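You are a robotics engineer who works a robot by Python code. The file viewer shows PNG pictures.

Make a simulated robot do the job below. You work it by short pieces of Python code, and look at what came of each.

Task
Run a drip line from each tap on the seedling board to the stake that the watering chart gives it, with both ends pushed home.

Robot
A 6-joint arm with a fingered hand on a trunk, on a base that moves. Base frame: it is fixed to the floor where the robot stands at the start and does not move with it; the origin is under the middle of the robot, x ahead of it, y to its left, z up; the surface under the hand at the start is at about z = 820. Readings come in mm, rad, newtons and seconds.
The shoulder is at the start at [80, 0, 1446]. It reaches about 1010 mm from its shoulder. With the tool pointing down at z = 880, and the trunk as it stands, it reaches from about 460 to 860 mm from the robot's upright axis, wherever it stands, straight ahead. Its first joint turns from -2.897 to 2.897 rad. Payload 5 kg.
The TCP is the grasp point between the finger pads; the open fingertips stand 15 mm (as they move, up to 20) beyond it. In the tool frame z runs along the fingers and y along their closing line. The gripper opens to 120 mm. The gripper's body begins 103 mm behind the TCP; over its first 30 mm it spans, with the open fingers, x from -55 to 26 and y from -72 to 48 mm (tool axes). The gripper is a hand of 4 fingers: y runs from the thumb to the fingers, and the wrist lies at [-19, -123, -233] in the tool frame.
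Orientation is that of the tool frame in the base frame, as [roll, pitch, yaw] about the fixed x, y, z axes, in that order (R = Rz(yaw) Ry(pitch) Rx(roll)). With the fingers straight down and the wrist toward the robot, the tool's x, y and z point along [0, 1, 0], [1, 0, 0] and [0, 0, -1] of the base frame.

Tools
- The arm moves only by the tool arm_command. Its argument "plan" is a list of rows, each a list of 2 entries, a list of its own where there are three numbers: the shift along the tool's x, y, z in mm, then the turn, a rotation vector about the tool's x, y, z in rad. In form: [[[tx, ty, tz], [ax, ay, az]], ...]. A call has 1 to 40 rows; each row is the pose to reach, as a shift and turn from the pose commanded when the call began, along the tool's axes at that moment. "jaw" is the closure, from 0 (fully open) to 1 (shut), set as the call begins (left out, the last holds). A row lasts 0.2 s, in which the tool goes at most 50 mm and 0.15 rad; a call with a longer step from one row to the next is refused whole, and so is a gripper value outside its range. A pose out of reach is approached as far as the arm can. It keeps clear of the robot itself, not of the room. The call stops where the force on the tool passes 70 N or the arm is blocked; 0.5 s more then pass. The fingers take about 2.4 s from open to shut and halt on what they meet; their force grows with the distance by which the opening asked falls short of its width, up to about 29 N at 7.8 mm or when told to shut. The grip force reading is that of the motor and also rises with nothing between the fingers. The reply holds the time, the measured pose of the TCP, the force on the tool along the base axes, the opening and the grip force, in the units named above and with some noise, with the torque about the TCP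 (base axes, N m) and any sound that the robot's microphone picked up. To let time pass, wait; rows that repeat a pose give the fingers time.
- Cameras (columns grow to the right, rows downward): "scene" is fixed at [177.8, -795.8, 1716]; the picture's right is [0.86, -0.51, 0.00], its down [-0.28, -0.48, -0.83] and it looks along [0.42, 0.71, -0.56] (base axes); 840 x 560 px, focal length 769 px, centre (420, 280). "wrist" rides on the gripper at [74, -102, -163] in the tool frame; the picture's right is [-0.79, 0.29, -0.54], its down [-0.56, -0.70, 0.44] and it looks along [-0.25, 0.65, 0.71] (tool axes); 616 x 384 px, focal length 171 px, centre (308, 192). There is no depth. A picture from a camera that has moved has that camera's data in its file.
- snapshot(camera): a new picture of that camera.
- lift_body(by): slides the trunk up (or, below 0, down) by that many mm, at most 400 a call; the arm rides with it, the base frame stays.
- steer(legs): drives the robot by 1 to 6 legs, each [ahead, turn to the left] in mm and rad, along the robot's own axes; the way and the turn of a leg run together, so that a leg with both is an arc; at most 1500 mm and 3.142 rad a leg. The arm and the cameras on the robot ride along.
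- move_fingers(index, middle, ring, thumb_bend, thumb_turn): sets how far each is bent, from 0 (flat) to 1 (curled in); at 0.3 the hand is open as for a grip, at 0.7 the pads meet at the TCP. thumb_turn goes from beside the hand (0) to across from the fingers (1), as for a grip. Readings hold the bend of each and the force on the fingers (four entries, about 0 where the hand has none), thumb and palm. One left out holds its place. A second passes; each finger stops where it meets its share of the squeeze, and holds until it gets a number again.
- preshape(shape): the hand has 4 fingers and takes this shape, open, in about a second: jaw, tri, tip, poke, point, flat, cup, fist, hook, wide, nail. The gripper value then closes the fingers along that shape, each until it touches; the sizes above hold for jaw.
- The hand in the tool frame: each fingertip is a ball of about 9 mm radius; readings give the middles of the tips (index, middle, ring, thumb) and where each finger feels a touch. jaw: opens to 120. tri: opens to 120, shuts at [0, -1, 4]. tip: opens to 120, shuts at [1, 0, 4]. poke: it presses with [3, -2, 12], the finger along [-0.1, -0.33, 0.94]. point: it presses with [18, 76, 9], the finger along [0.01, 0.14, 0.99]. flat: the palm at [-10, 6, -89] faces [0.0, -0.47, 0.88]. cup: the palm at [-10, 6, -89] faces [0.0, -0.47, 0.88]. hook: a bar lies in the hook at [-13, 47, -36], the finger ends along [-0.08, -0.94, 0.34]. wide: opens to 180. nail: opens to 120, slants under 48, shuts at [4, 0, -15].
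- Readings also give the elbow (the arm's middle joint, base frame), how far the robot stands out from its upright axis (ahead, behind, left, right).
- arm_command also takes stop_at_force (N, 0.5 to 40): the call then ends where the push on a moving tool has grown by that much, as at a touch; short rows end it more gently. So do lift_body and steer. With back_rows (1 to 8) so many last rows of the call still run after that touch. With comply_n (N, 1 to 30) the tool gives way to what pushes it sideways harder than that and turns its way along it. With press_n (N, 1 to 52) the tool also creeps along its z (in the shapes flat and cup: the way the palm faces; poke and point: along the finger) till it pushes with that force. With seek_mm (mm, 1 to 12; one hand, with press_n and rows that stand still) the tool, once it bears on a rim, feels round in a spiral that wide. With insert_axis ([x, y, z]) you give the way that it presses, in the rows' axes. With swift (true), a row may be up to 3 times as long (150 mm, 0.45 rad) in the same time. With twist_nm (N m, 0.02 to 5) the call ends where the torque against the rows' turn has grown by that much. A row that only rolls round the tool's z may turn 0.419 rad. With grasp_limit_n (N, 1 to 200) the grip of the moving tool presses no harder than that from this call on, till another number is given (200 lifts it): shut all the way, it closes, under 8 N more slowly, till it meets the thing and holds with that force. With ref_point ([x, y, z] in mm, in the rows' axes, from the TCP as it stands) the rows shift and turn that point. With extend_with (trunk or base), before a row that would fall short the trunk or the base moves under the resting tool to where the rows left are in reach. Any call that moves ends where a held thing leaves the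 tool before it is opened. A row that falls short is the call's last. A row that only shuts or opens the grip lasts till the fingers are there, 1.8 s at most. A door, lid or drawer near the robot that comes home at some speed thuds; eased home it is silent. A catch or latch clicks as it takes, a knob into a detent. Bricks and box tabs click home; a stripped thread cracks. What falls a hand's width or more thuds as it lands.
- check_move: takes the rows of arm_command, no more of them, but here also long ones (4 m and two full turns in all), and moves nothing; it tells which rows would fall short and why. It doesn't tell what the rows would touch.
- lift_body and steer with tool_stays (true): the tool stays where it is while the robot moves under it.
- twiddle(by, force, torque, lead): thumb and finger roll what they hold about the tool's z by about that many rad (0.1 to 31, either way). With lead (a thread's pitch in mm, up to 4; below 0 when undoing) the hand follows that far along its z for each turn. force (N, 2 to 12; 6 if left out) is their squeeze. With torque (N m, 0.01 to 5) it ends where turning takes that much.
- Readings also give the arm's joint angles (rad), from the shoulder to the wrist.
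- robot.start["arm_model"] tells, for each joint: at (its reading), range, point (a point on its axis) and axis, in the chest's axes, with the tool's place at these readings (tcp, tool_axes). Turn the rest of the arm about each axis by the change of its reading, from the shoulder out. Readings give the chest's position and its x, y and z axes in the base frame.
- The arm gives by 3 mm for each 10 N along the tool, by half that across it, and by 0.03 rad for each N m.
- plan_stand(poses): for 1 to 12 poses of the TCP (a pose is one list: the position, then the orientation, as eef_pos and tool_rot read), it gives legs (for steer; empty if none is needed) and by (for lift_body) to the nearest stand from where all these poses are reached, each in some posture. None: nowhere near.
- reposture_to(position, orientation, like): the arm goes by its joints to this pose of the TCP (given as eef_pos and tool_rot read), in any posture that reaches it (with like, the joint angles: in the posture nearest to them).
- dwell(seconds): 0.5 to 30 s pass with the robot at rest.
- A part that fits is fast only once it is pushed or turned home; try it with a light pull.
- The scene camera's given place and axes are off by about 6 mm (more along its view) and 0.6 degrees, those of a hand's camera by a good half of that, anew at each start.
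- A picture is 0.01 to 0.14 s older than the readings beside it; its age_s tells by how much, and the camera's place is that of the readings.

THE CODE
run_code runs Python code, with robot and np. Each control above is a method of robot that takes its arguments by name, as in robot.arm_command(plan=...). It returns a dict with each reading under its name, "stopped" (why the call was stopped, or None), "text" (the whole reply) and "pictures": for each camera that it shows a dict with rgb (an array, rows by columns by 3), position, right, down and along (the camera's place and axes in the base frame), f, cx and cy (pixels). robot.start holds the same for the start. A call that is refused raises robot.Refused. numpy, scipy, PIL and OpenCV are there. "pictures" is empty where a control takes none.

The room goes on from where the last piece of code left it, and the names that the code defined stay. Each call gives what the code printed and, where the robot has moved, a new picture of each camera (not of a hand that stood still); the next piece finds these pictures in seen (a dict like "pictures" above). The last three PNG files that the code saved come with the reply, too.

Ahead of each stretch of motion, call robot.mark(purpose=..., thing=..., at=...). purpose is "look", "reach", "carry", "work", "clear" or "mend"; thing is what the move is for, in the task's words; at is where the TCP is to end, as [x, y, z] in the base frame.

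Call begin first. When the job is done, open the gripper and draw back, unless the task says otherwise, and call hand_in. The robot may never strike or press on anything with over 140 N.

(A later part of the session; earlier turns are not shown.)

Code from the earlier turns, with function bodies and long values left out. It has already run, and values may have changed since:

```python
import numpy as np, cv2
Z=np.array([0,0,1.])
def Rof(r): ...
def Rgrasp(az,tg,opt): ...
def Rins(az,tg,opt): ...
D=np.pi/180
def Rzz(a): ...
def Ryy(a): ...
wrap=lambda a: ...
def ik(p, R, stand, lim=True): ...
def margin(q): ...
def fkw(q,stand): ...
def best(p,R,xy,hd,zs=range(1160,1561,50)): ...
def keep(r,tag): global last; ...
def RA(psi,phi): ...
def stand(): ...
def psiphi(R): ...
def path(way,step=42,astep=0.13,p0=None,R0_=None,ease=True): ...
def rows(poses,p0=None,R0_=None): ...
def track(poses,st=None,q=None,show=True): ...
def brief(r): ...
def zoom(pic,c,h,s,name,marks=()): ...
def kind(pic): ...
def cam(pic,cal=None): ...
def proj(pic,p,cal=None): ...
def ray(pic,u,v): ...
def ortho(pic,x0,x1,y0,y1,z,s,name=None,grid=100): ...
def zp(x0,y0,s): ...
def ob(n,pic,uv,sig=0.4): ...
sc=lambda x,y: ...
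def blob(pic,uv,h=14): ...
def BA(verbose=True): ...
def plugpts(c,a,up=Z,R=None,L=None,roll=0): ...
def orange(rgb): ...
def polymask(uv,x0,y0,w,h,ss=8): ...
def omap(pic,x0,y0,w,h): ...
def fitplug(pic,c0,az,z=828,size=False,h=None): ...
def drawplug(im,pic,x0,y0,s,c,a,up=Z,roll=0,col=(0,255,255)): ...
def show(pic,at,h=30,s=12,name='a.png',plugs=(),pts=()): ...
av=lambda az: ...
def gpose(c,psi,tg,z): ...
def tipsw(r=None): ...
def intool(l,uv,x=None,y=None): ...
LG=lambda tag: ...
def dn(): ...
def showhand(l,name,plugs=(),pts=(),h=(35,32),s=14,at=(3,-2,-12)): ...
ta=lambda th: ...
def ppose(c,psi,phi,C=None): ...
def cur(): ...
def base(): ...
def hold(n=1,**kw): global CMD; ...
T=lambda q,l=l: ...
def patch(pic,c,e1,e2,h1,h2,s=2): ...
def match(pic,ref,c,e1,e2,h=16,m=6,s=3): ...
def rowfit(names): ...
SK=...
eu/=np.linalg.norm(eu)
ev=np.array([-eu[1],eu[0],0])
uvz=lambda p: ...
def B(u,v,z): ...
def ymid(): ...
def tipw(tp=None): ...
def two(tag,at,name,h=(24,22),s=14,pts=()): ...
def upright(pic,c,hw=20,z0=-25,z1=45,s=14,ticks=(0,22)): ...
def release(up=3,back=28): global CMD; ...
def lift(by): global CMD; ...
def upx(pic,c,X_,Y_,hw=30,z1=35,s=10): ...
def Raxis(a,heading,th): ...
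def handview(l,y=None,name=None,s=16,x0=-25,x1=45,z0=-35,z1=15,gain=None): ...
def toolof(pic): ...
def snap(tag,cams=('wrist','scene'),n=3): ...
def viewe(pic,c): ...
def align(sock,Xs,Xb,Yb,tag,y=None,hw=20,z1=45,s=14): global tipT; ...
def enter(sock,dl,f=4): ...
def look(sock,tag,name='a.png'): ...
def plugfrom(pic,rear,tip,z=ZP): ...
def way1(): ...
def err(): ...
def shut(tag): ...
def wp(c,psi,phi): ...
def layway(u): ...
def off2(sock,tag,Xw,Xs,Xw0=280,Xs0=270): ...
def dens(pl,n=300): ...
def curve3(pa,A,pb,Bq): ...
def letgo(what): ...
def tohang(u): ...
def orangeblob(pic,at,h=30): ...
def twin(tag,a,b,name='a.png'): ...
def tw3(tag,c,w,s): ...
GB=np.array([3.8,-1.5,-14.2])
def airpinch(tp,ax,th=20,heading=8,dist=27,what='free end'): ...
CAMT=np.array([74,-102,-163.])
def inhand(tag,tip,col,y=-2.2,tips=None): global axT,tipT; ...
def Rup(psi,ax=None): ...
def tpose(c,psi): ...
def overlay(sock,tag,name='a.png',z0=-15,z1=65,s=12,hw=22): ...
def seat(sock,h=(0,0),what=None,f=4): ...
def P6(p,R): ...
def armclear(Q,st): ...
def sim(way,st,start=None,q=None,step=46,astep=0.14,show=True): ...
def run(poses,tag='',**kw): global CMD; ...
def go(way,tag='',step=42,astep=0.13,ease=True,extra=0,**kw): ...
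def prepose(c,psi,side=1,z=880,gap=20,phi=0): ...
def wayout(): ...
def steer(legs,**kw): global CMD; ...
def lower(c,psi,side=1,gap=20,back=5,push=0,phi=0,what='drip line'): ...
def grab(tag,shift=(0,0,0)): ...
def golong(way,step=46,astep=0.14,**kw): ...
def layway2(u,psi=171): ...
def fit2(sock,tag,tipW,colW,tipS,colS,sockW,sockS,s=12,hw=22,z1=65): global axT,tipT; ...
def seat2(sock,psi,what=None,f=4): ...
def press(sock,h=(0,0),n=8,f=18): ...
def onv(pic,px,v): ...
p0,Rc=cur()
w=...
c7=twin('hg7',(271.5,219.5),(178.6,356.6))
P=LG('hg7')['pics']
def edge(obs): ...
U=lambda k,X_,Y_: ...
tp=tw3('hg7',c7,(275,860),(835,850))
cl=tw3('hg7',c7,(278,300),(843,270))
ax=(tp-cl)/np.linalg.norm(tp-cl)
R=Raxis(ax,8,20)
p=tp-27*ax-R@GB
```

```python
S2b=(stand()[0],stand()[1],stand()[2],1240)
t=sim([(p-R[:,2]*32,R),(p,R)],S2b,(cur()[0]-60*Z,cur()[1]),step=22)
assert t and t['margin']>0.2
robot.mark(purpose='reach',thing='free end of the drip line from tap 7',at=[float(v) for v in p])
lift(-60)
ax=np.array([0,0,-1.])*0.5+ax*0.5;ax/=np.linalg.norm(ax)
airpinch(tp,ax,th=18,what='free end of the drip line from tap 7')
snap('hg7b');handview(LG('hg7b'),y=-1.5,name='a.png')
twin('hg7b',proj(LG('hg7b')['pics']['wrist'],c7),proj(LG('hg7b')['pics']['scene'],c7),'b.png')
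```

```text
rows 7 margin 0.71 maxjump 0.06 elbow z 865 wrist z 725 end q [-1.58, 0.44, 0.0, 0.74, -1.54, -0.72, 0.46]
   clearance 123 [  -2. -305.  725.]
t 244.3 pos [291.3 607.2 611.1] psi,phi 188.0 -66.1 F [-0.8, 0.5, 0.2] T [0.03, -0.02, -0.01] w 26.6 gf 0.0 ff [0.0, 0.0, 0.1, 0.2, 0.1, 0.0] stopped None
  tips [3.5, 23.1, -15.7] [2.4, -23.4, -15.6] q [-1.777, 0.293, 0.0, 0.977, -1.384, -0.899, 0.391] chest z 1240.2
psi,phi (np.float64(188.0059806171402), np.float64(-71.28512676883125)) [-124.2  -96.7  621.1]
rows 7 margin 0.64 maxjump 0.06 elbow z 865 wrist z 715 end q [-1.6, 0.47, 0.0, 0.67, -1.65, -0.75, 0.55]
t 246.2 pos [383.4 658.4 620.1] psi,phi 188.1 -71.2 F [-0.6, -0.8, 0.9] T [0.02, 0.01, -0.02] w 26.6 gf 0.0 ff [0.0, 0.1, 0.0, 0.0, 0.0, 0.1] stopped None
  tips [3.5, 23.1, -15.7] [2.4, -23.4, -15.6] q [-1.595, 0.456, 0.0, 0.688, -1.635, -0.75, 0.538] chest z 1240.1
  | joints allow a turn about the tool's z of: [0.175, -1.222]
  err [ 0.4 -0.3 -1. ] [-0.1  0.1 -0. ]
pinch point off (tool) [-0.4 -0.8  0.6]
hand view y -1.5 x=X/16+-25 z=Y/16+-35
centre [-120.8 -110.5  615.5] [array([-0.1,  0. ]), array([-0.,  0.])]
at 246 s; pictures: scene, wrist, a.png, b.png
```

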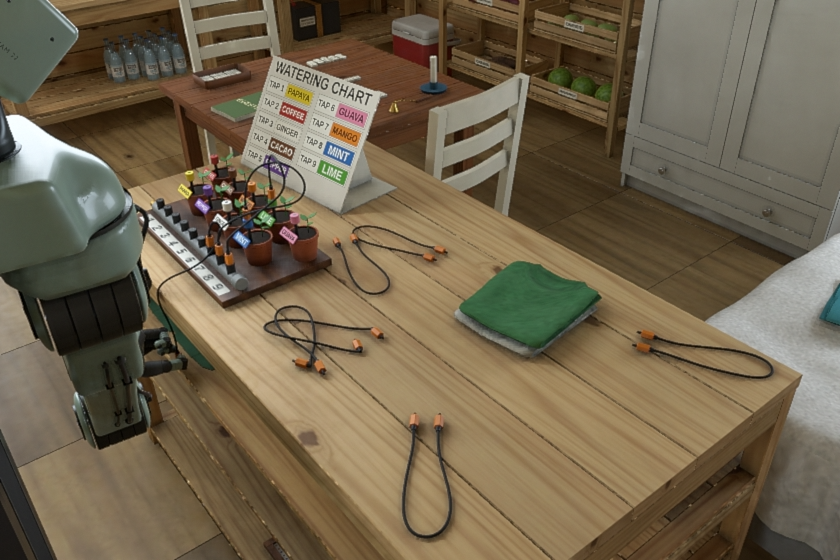

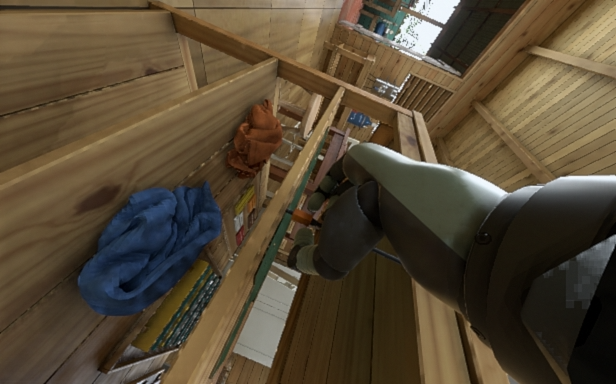

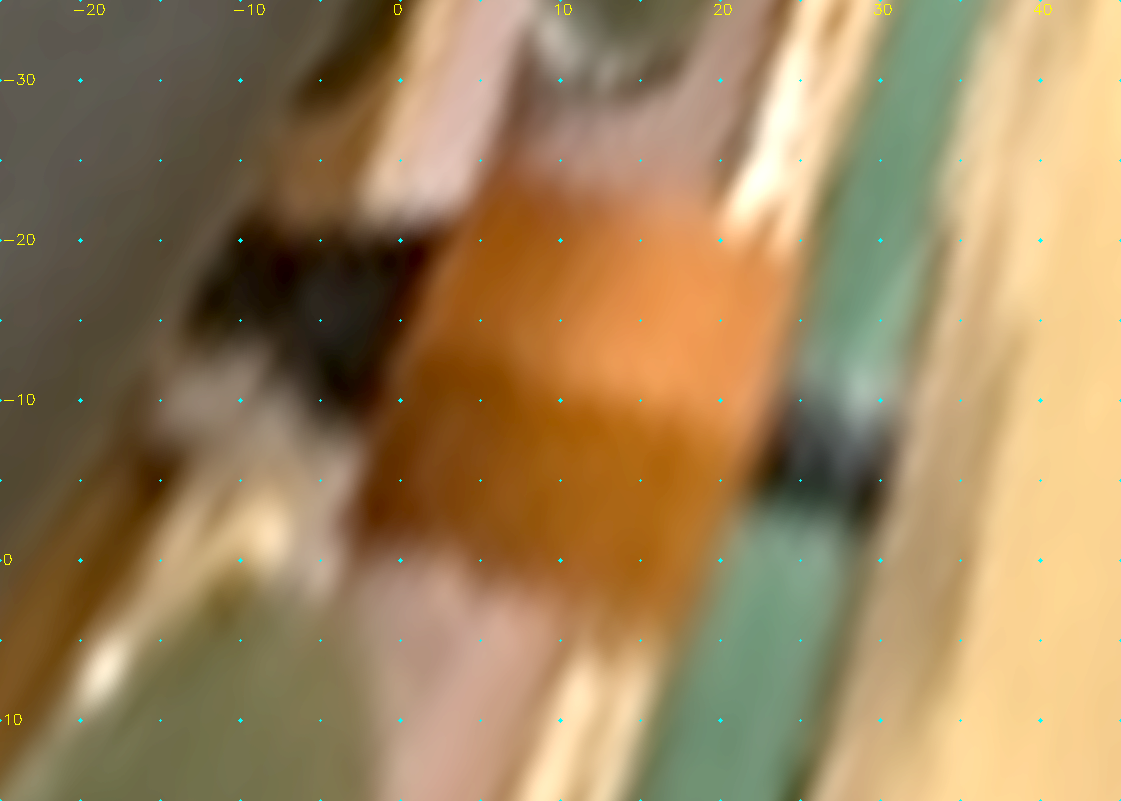

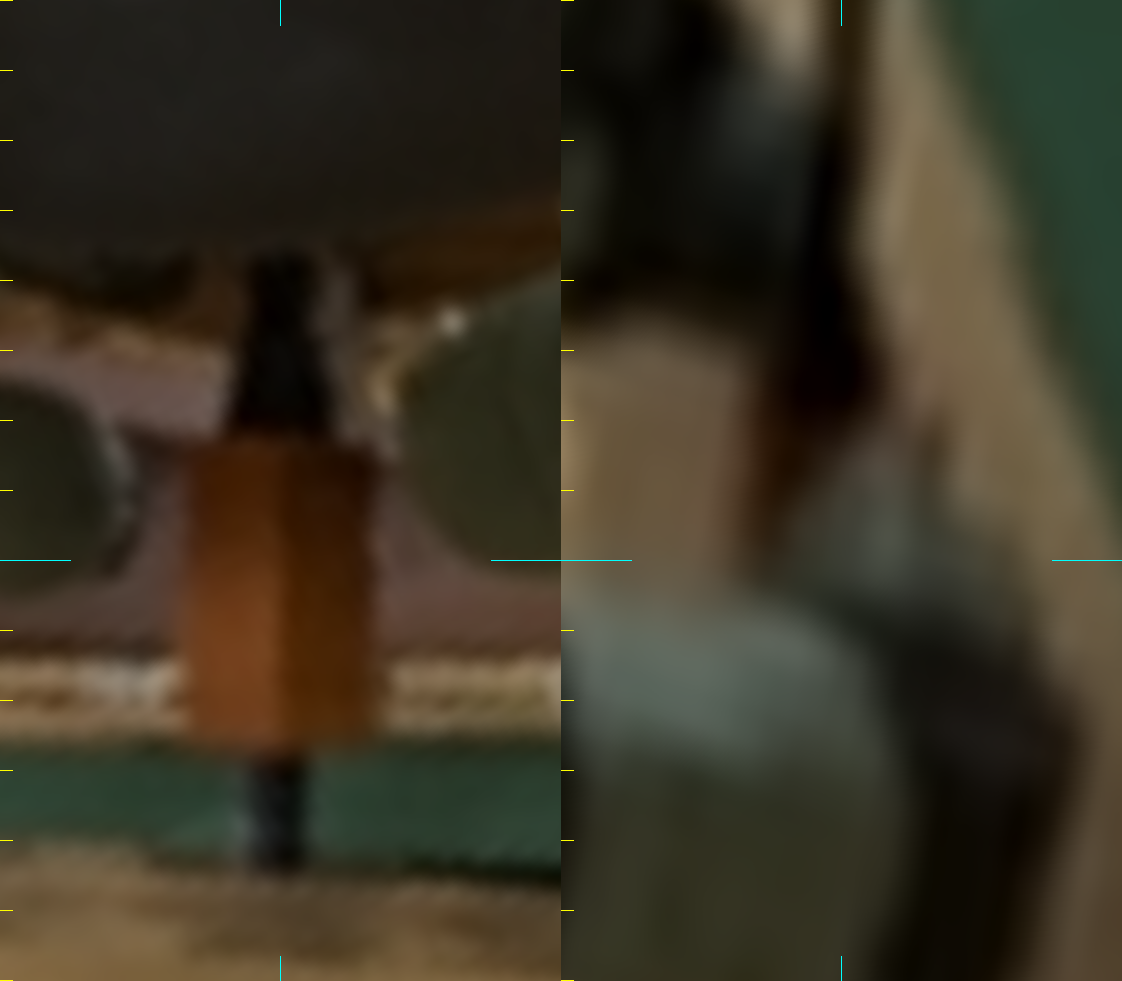

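```python
p0,Rc=base()
run([(p0-3*Z,Rc)]*2,jaw=1,grasp_limit_n=6)
if min(last['finger forces'][0],last['finger forces'][4])<2: hold(1,jaw=1,grasp_limit_n=6)
hold(2,jaw=1,grasp_limit_n=200)
snap('hg7c');handview(LG('hg7c'),y=-2.2,name='a.png')
```

```text
rows 2 margin 0.61 maxjump 0.04 elbow z 896 wrist z 712 end q [-1.6, 0.47, 0.0, 0.64, -1.66, -0.76, 0.58]
t 247.0 pos [383.5 658.3 617.5] psi,phi 188.1 -71.2 F [0.3, -0.7, -0.6] T [-0.01, -0.03, -0.01] w 12.9 gf 0.1 ff [0.3, 0.0, 0.0, 0.1, 0.5, 0.1] stopped None
  tips [4.5, 14.3, -13.9] [2.9, -18.2, -16.0] q [-1.595, 0.466, 0.0, 0.661, -1.653, -0.752, 0.564] chest z 1240.2
  | touch: [[4.2, 6.0, -14.4], -, -, [4.0, -7.6, -16.0]]
  | joints allow a turn about the tool's z of: [0.175, -1.222]
  err [ 0.5 -0.4 -0.6] [-0.1  0.1 -0. ]
t 247.7 pos [383.5 658.2 617.5] psi,phi 188.1 -71.2 F [0.3, -0.1, 0.3] T [-0.01, -0.03, -0.03] w 9.1 gf 6.2 ff [4.2, 0.0, 0.0, 0.0, 4.2, 0.1] stopped None
  tips [5.4, 12.2, -15.0] [2.6, -17.3, -17.0] q [-1.595, 0.464, 0.0, 0.661, -1.653, -0.75, 0.564] chest z 1240.1
  | mean force: [0.1, -0.22, -0.11]
  | touch: [[4.3, 4.3, -13.9], -, -, [3.6, -9.0, -16.6]]
  | joints allow a turn about the tool's z of: [0.175, -1.222]
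t 248.6 pos [383.5 658.2 617.5] psi,phi 188.1 -71.2 F [-0.3, 0.2, 1.1] T [0.0, 0.02, 0.01] w 7.4 gf 29.0 ff [25.1, 0.0, 0.0, 0.0, 25.0, 0.1] stopped None
  tips [5.1, 11.3, -15.2] [1.9, -14.4, -17.7] q [-1.595, 0.464, 0.0, 0.661, -1.653, -0.752, 0.564] chest z 1240.1
  | mean force: [-0.13, 0.26, -0.02]
  | touch: [[5.0, 4.6, -15.3], -, -, [3.7, -9.8, -16.4]]
  | joints allow a turn about the tool's z of: [0.175, -1.222]
hand view y -2.2 x=X/16+-25 z=Y/16+-35
at 249 s; pictures: scene, wrist, a.png
```

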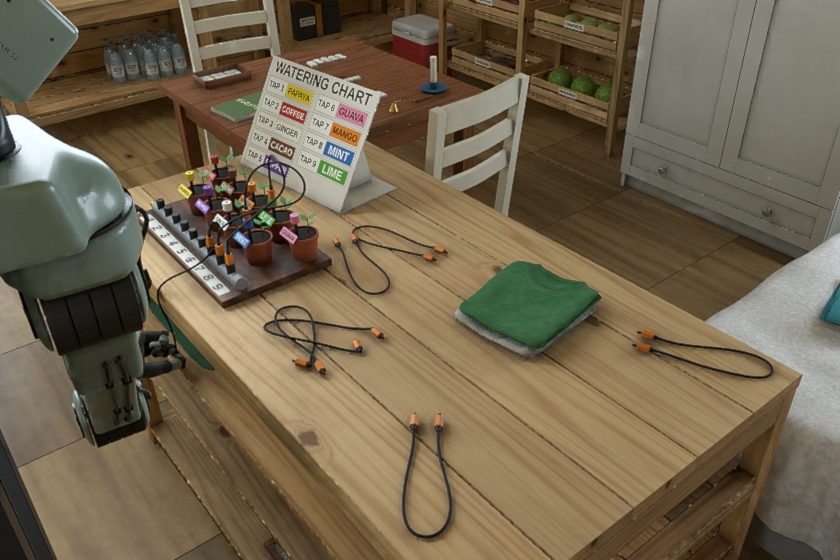

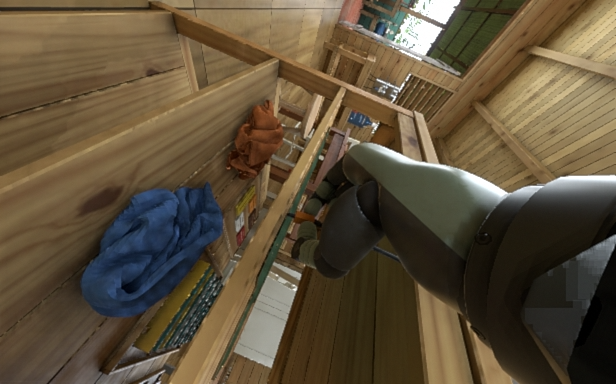

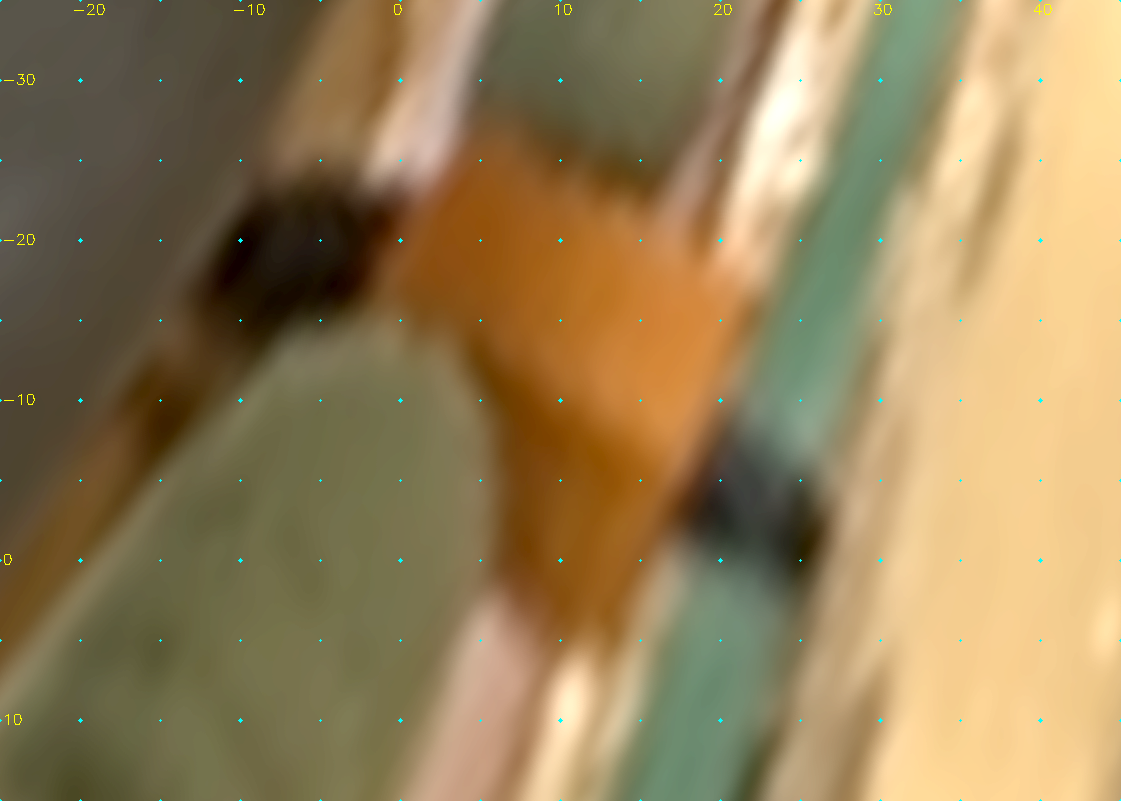

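```python
inhand('hg7c',(26.3,-1),(-6,-19.5))
p0,Rc=cur()
w=[(p0-ev*30+14*Z,Rc),ppose(B(-135,-192,700),187,-70,GB),ppose(B(-165,-200,800),184,-70,GB),ppose(B(-195,-185,910),180,-70,GB),tpose(B(-215,-95,988),174),tpose(B(-212,60,992),172),tpose(SK['mango']+[-12,4,27],171),tpose(SK['mango']+13*Z,171)]
t=sim(w,stand(),step=40);print(psiphi(w[-1][1]),uvz(w[-1][0]+w[-1][1]@CAMT))
assert t['margin']>0.1
robot.mark(purpose='carry',thing='free end of the drip line from tap 7 to the mango stake',at=[float(v) for v in w[-1][0]])
go(w,step=40)
snap('abmango',n=1);handview(LG('abmango'),y=-2.2,name='b.png');overlay('mango','abmango')
```

```text
tip [27.8 -5.6 -6.3] collar [ -7.5  -0.2 -16.6] axis [0.95, -0.145, 0.277] pitch 16.3 side -8.3 tip-pinch 26.5
rows 20 margin 0.70 maxjump 0.14 elbow z 878 wrist z 720 end q [-1.27, 0.89, 0.0, 0.89, -1.17, -0.82, -0.14]
   clearance 43 [-114.  -80. 1048.]
(np.float64(171.0), np.float64(-73.89903490668712)) [-136.8  -30.3  942.9]
rows 20 margin 0.71 maxjump 0.14 elbow z 878 wrist z 721 end q [-1.27, 0.89, 0.0, 0.89, -1.17, -0.82, -0.14]
t 253.1 pos [638.2 748.4 983.1] psi,phi 171.0 -74.1 F [-1.1, 0.9, -0.8] T [0.01, -0.01, -0.04] w 7.3 gf 29.1 ff [25.3, 0.0, 0.0, 0.0, 24.9, 0.1] stopped None
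  tips [5.1, 11.3, -15.2] [3.8, -16.0, -17.2] q [-1.272, 0.888, 0.0, 0.897, -1.169, -0.815, -0.148] chest z 1240.2
  | touch: [[4.8, 4.7, -14.3], -, -, [3.0, -7.8, -15.7]]
  | joints allow a turn about the tool's z of: [0.524, -0.873]
  err [ 0.9 -0.4  0.3] [-0.  -0.2 -0.1]
hand view y -2.2 x=X/16+-25 z=Y/16+-35
at 253 s; pictures: scene, wrist, b.png, a.png
```

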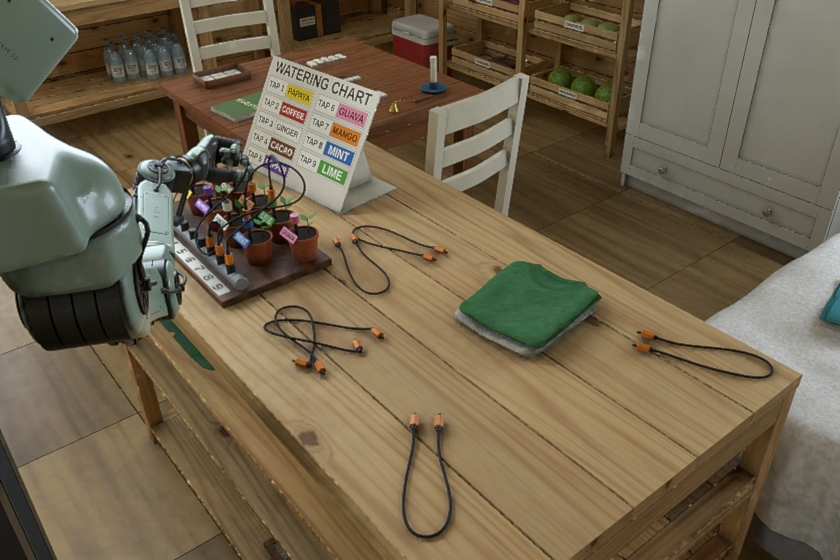

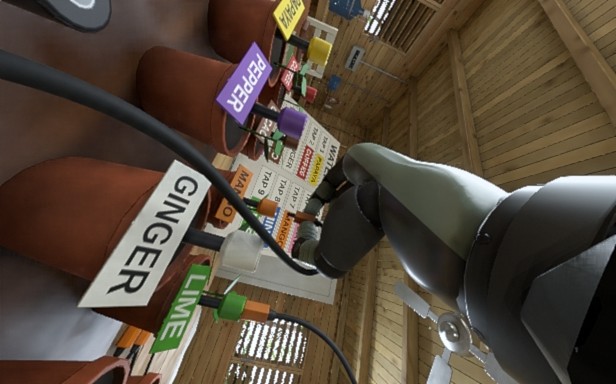

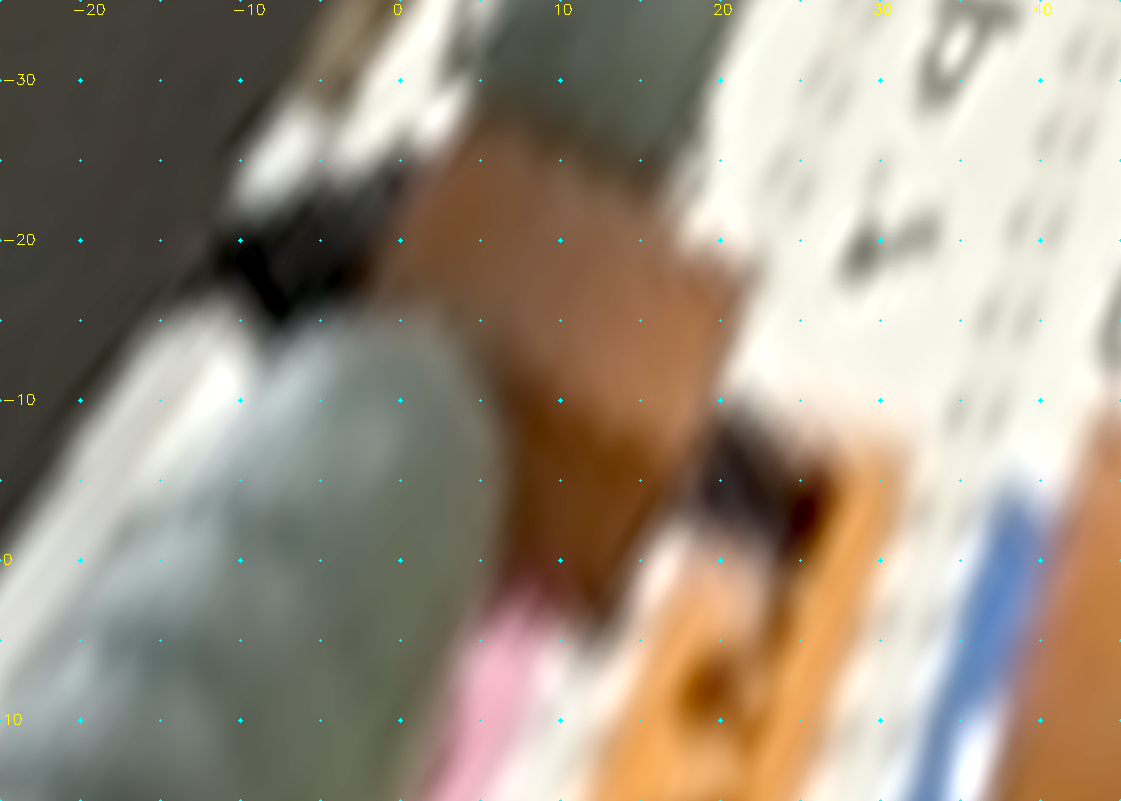

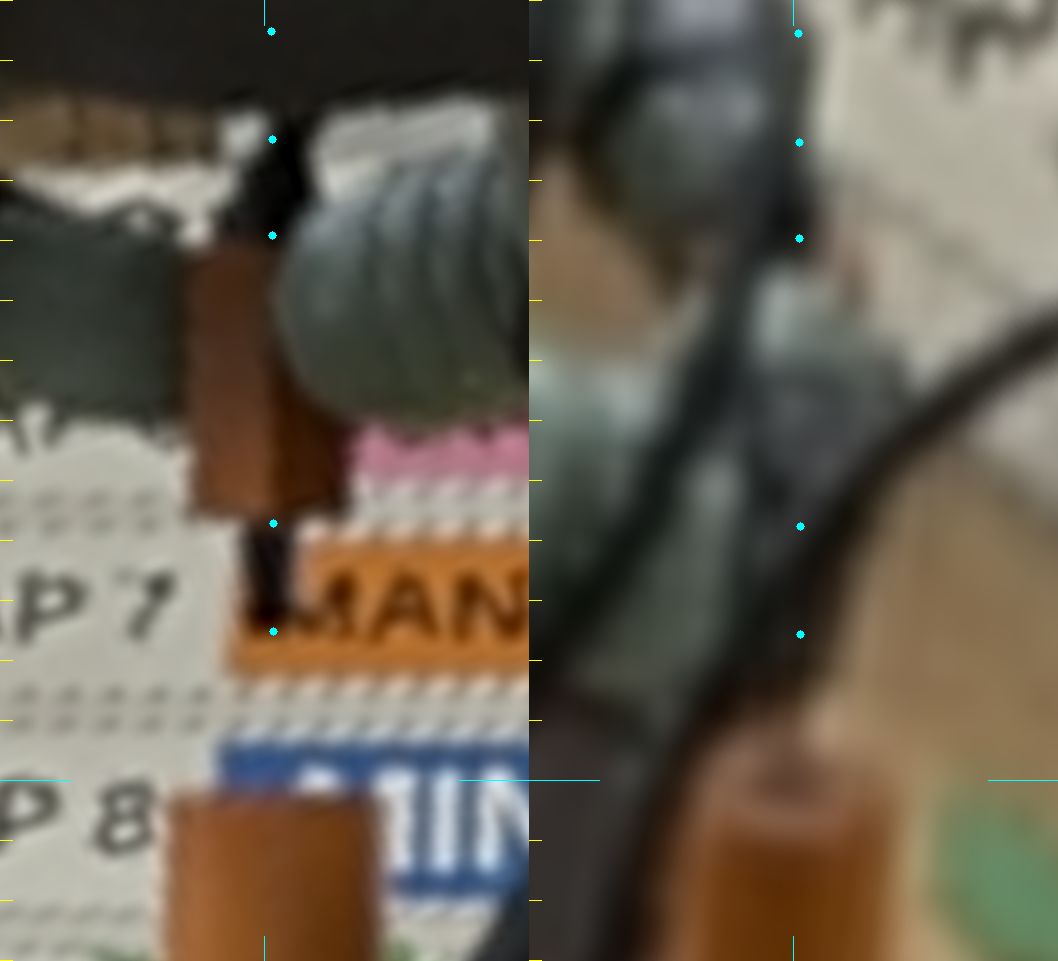

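```python
d=seat('mango',(-0.2,-0.4),'drip line into the mango stake')
if d[2]<0.0: ok=press('mango')
look('mango','inmango')
```

```text
rows 7 margin 0.81 maxjump 0.02 elbow z 1012 wrist z 1028 end q [-1.27, 0.88, 0.0, 0.84, -1.22, -0.8, -0.07]
t 255.4 pos [637.1 748.7 968.2] psi,phi 170.9 -73.9 F [-2.3, -1.2, -0.6] T [-0.07, 0.04, -0.01] w 7.1 gf 28.4 ff [25.4, 0.0, 0.0, 0.0, 28.1, 0.0] stopped stopped in row 7: the force on the tool changed by as much as was asked; the commanded pose now lies on the row's line, as far along as the tool got
  tips [4.6, 10.1, -14.9] [2.7, -15.4, -16.8] q [-1.272, 0.883, 0.0, 0.864, -1.197, -0.803, -0.105] chest z 1240.1
  | touch: [[4.9, 5.1, -15.9], -, -, [3.8, -9.6, -15.6]]
  | joints allow a turn about the tool's z of: [0.524, -0.873]
  | stopped in row 7: the force on the tool changed by as much as was asked; the commanded pose now lies on the row's line, as far along as the tool got
tip rel [-0.2 -0.2 -1.6]
rows 8 margin 0.82 maxjump 0.01 elbow z 1015 wrist z 1034 end q [-1.27, 0.89, 0.0, 0.85, -1.2, -0.8, -0.1]
t 257.2 pos [635.9 748.5 959.5] psi,phi 171.1 -74.1 F [-0.1, 0.0, 15.4] T [0.02, 0.27, -0.01] w 7.0 gf 28.8 ff [25.7, 0.1, 0.0, 0.1, 26.3, 0.1] stopped None
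  tips [4.9, 11.2, -16.1] [-0.2, -14.9, -17.0] q [-1.272, 0.887, 0.0, 0.826, -1.237, -0.789, -0.045] chest z 1240.8
  | mean force: [-1.22, -1.12, 10.46]
  | touch: [[3.8, 5.0, -15.2], -, -, [2.6, -8.2, -16.2]]
  | joints allow a turn about the tool's z of: [0.349, -0.873]
  | heard: snap
tip rel [ -1.3  -0.2 -10.4] SNAP
at 257 s; pictures: scene, wrist, a.png
```

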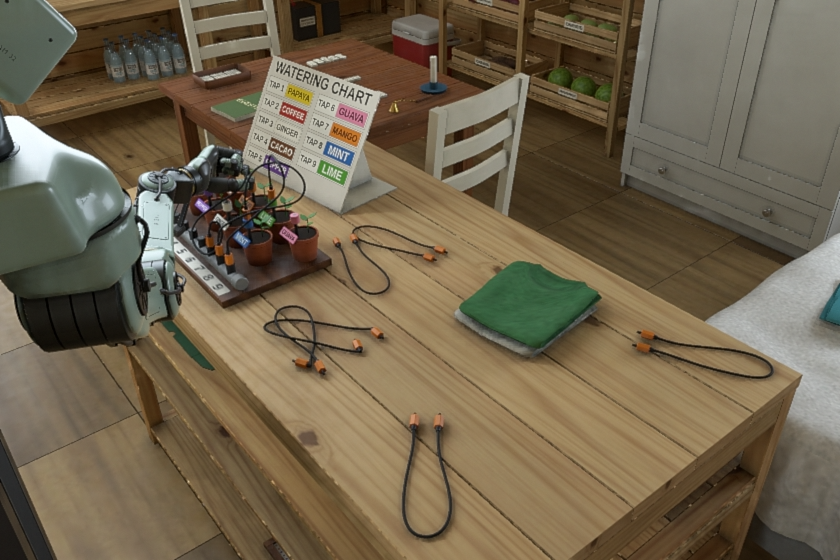

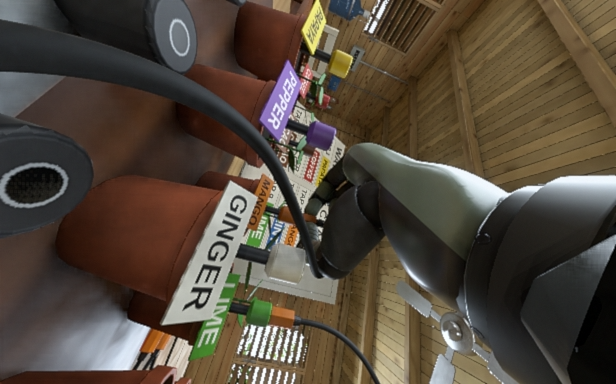

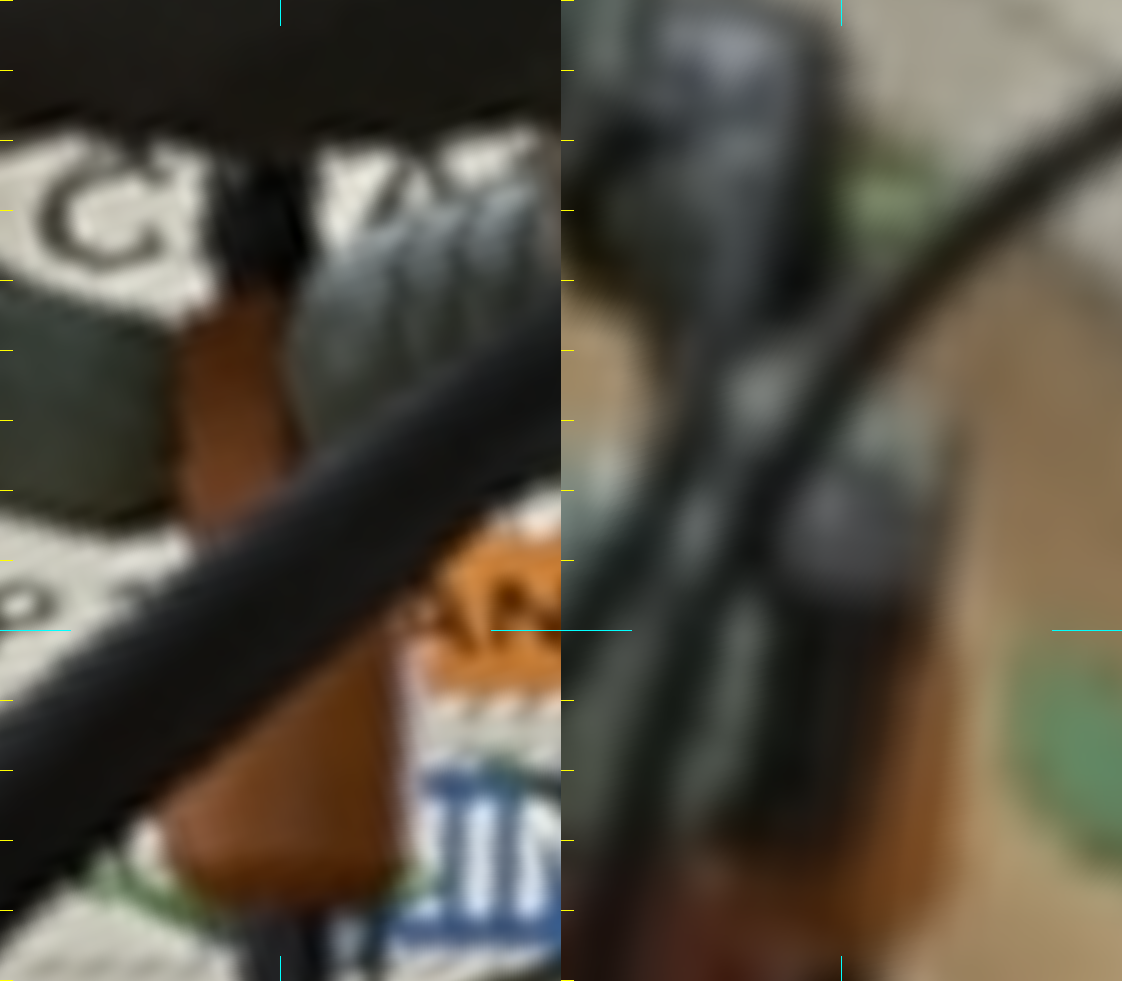

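```python
P=snap('inmango2',n=4)
zoom(P['scene'],(225,205),(62,72),8,'a.png',marks=[proj(P['scene'],cur()[0]+cur()[1]@CAMT)])
print(uvz(cur()[0]+cur()[1]@CAMT))
for px,wd in [((5,48),52),((100,62),45),((200,105),30),((260,145),21),((295,205),15),((315,265),11)]:
    o,d=ray(P['wrist'],*px);ca=d@cam(P['wrist'])[1][:,2];print(px,uvz(o+d*4.2*171/wd/ca))
```

```text
a.png origin 163 133 scale 8
[-137.1  -31.5  918.4]
(5, 48) [-143.1  -21.5  895.4]
(100, 62) [-145.6  -21.   900.3]
(200, 105) [-149.7  -14.8  905.5]
(260, 145) [-152.5   -6.   913.1]
(295, 205) [-147.6    9.4  924.8]
(315, 265) [-134.2   31.7  940.8]
at 257 s; pictures: a.png
```

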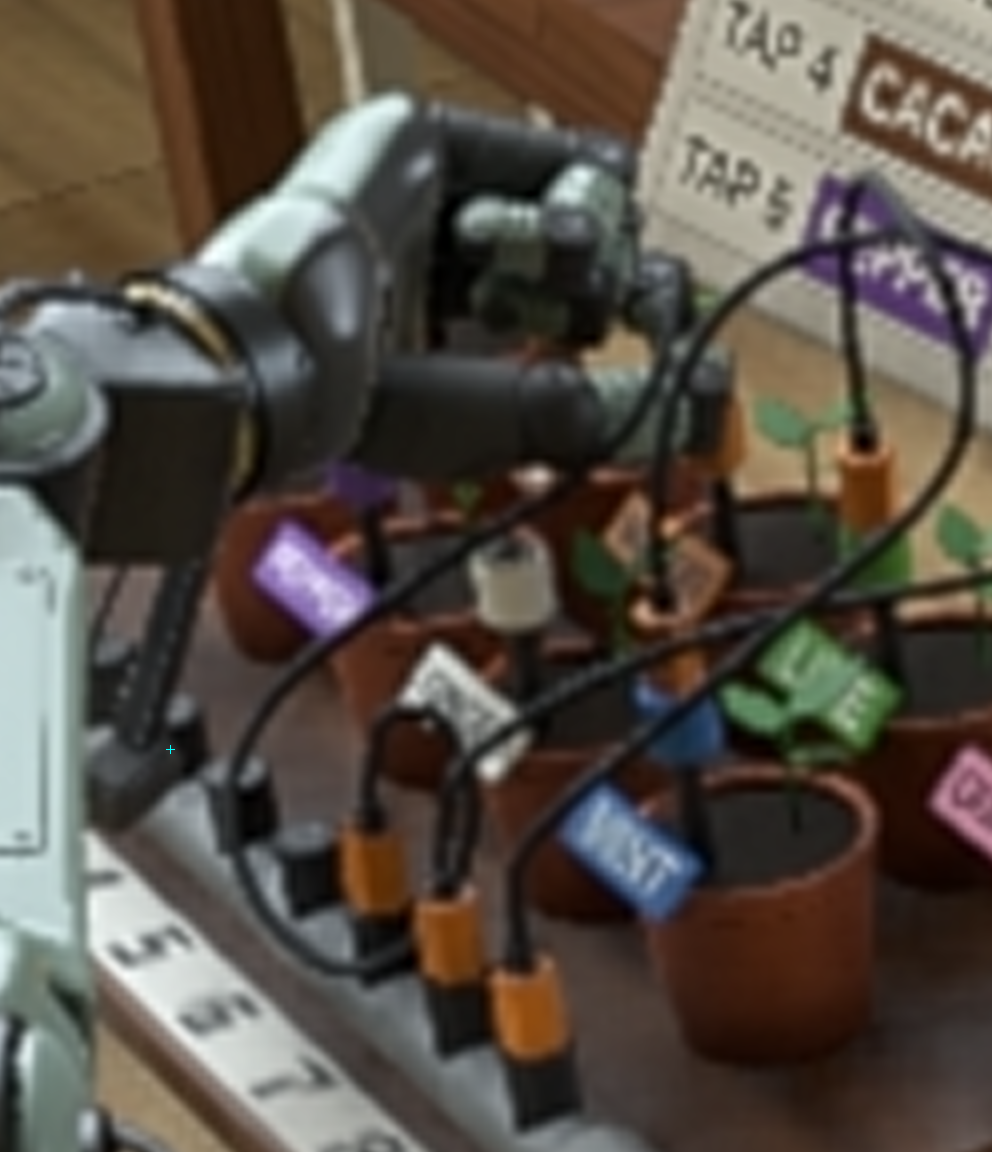

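```python
letgo('drip line in the mango stake')
p0,Rc=cur()
w=[(p0-Rc[:,2]*32+4*Z,Rc),ppose(B(-195,30,1005),172,-74),ppose(B(-170,-85,985),176,-74)]
go(w,step=38)
P=snap('coil',n=1)
zoom(P['scene'],(235,205),(72,72),7,'a.png');zoom(P['wrist'],(260,230),(130,130),4,'b.png')
```

```text
t 258.1 pos [636.2 748.2 961.1] psi,phi 171.0 -73.9 F [-0.9, -0.5, 2.5] T [-0.02, 0.08, -0.01] w 7.0 gf 29.0 ff [26.1, 0.0, 0.0, 0.0, 27.4, 0.1] stopped None
  tips [5.0, 9.4, -16.2] [1.7, -14.9, -17.0] q [-1.272, 0.883, 0.0, 0.845, -1.218, -0.796, -0.073] chest z 1240.6
  | mean force: [-1.15, -0.55, 7.83]
  | touch: [[3.9, 5.2, -16.5], -, -, [3.0, -10.2, -16.0]]
  | joints allow a turn about the tool's z of: [0.524, -0.873]
t 259.2 pos [638.3 748.9 958.8] psi,phi 171.0 -74.0 F [0.4, 1.0, 0.2] T [0.01, 0.03, -0.03] w 29.6 gf 0.1 ff [0.0, 0.1, 0.0, 0.0, 0.0, 0.0] stopped None
  tips [3.9, 22.7, -15.2] [3.6, -26.3, -17.7] q [-1.272, 0.885, 0.0, 0.836, -1.225, -0.794, -0.066] chest z 1240.7
  | mean force: [-0.5, -0.11, 1.22]
  | joints allow a turn about the tool's z of: [0.524, -0.873]
rows 8 margin 0.79 maxjump 0.12 elbow z 945 wrist z 1032 end q [-1.62, 0.67, 0.0, 1.39, -1.09, -1.22, -0.46]
t 261.2 pos [396.7 706.2 986.5] psi,phi 176.5 -74.1 F [0.8, -0.5, -0.8] T [0.01, 0.02, -0.04] w 27.3 gf 0.0 ff [0.1, 0.0, 0.0, 0.1, 0.1, 0.1] stopped None
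  tips [3.9, 22.7, -15.2] [3.5, -21.9, -16.7] q [-1.621, 0.66, 0.0, 1.405, -1.091, -1.215, -0.469] chest z 1240.8
  | joints allow a turn about the tool's z of: [1.396, -1.571]
  err [-0.5 -1.5  0.1] [-0.6 -0.1  0.1]
a.png origin 163 133 scale 7
b.png origin 130 100 scale 4
at 261 s; pictures: scene, wrist, a.png, b.png
```

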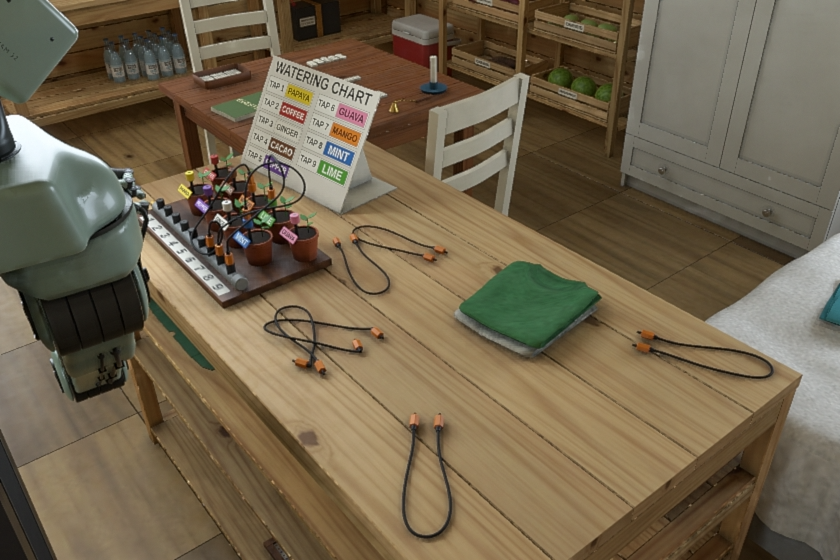

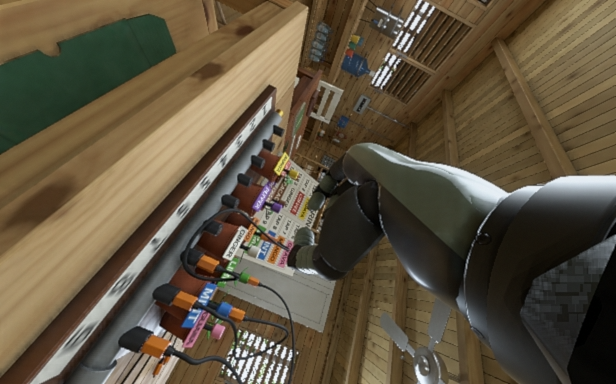

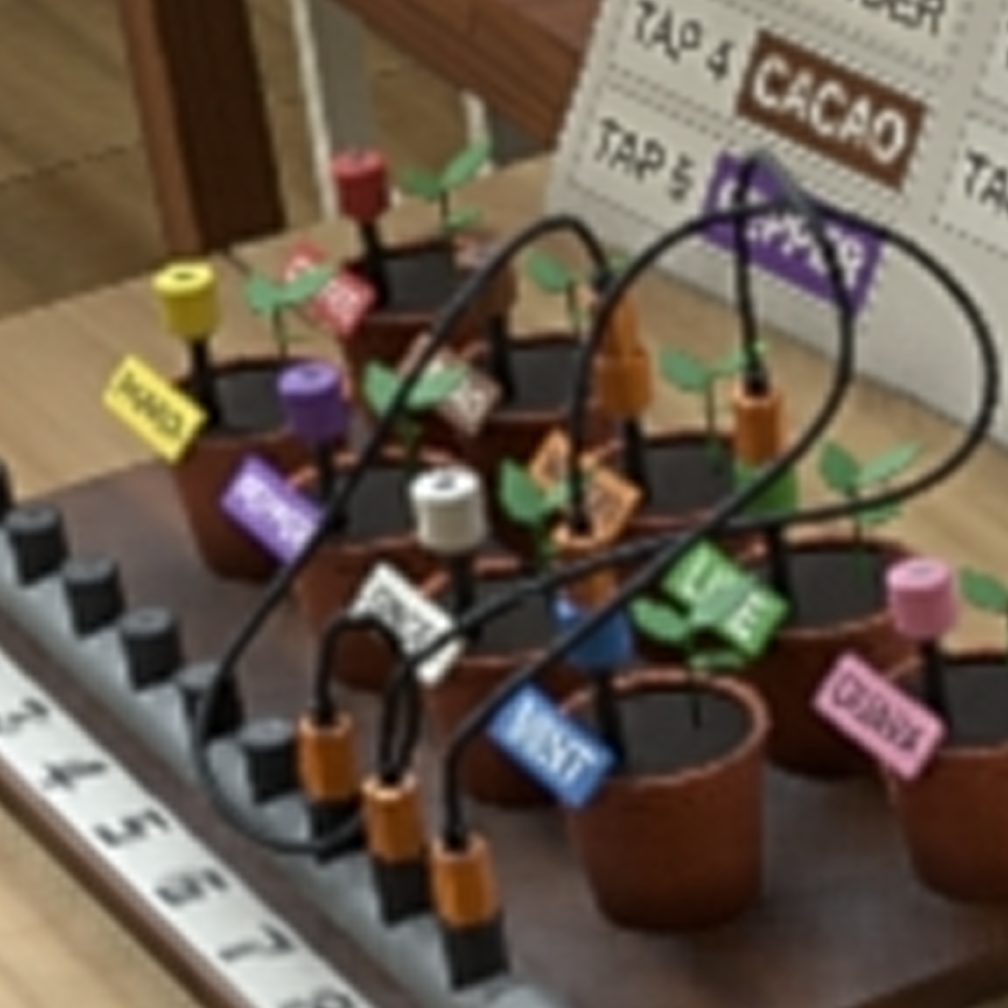

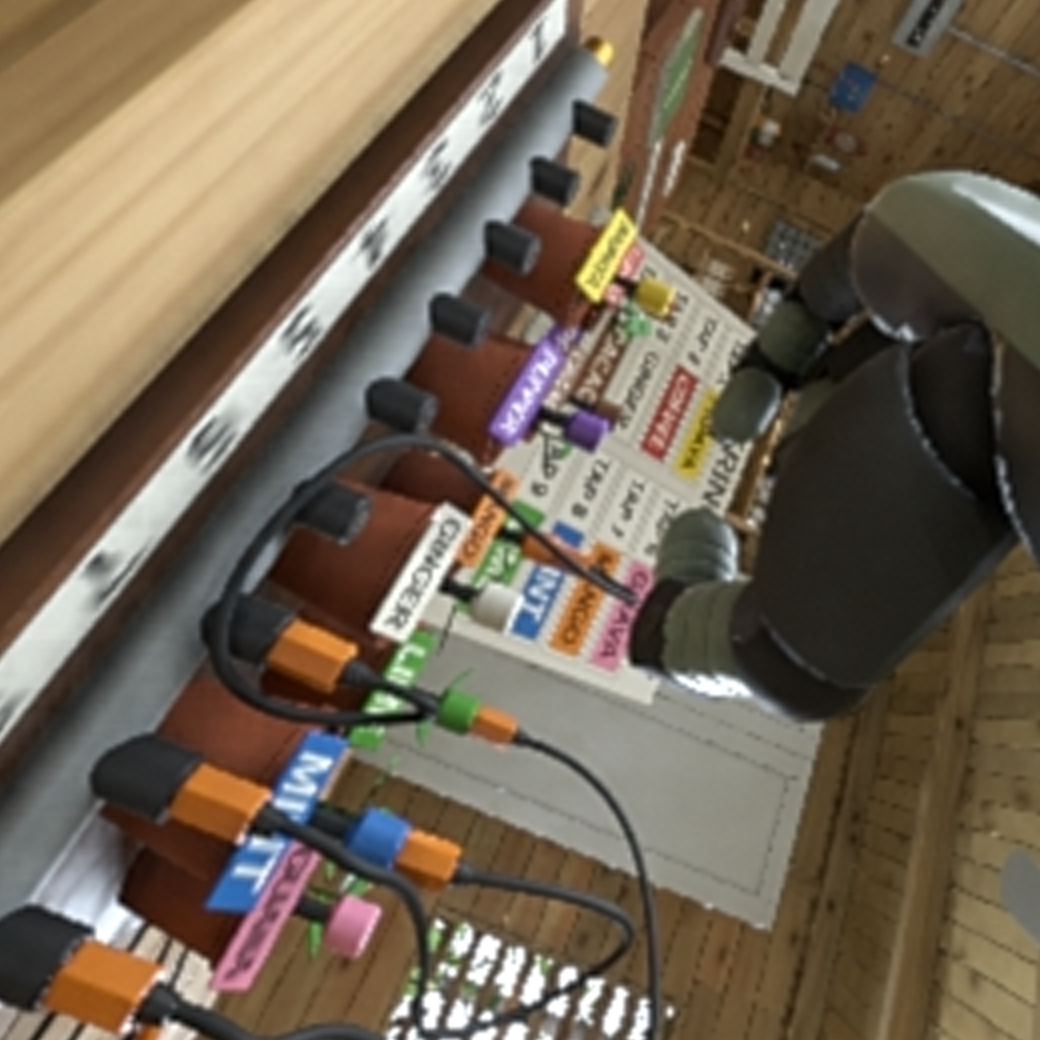

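```python
P=snap('coil2',n=4)
f=zp(163,133,7);g=zp(130,100,4)
A=[f(*p) for p in [(340,830),(300,850),(245,835),(208,780),(205,720),(230,665),(270,605),(320,530),(380,430),(440,330),(500,255),(550,220)]]
Bq=[g(*p) for p in [(420,715),(330,720),(250,700),(215,650),(235,570),(300,495),(370,450),(420,440),(470,470),(530,525),(590,575),(635,605)]]
curve3(P['scene'],A,P['wrist'],Bq)
print('by wrist points');curve3(P['wrist'],Bq[2:],P['scene'],[f(*p) for p in [(410,680),(400,750),(360,820),(340,835),(300,850),(245,835),(208,780),(205,720),(230,665),(270,605),(320,530),(380,430),(440,330),(500,255),(550,220),(600,260)]])
zoom(P['wrist'],(250,325),(90,58),6,'a.png')
l=LG('fr7b');zoom(l['pics']['wrist'],(130,215),(80,60),7,'b.png')
```

```text
[[-75.0, -6.0, 876.0], [-116.0, 9.0, 851.0]]
[]
[[-79.0, -34.0, 884.0], [-112.0, -22.0, 863.0]]
[[-77.0, -42.0, 907.0], [-140.0, -20.0, 869.0]]
[[-82.0, -38.0, 923.0], [-161.0, -10.0, 877.0]]
[[-87.0, -25.0, 935.0], [-173.0, 5.0, 885.0]]
[[-174.0, 22.0, 900.0]]
[[-171.0, 41.0, 922.0]]
[[-166.0, 64.0, 951.0]]
[[-164.0, 88.0, 978.0]]
[[-165.0, 112.0, 996.0]]
[]
by wrist points
[[-72.0, 4.0, 883.0], [-76.0, -40.0, 895.0]]
[[-82.0, -11.0, 869.0], [-83.0, -24.0, 873.0]]
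[[-105.0, -0.0, 855.0], [-104.0, -19.0, 863.0]]
[[-139.0, 35.0, 846.0], [-132.0, -22.0, 867.0]]
[[-173.0, 60.0, 851.0], [-157.0, -13.0, 874.0]]
[[-172.0, 2.0, 884.0]]
[[-174.0, 23.0, 903.0]]
[[-168.0, 50.0, 934.0]]
[[-164.0, 78.0, 969.0]]
[[-166.0, 117.0, 999.0], [-168.0, 132.0, 1001.0]]
a.png origin 160 267 scale 6
b.png origin 50 155 scale 7
at 261 s; pictures: a.png, b.png
```

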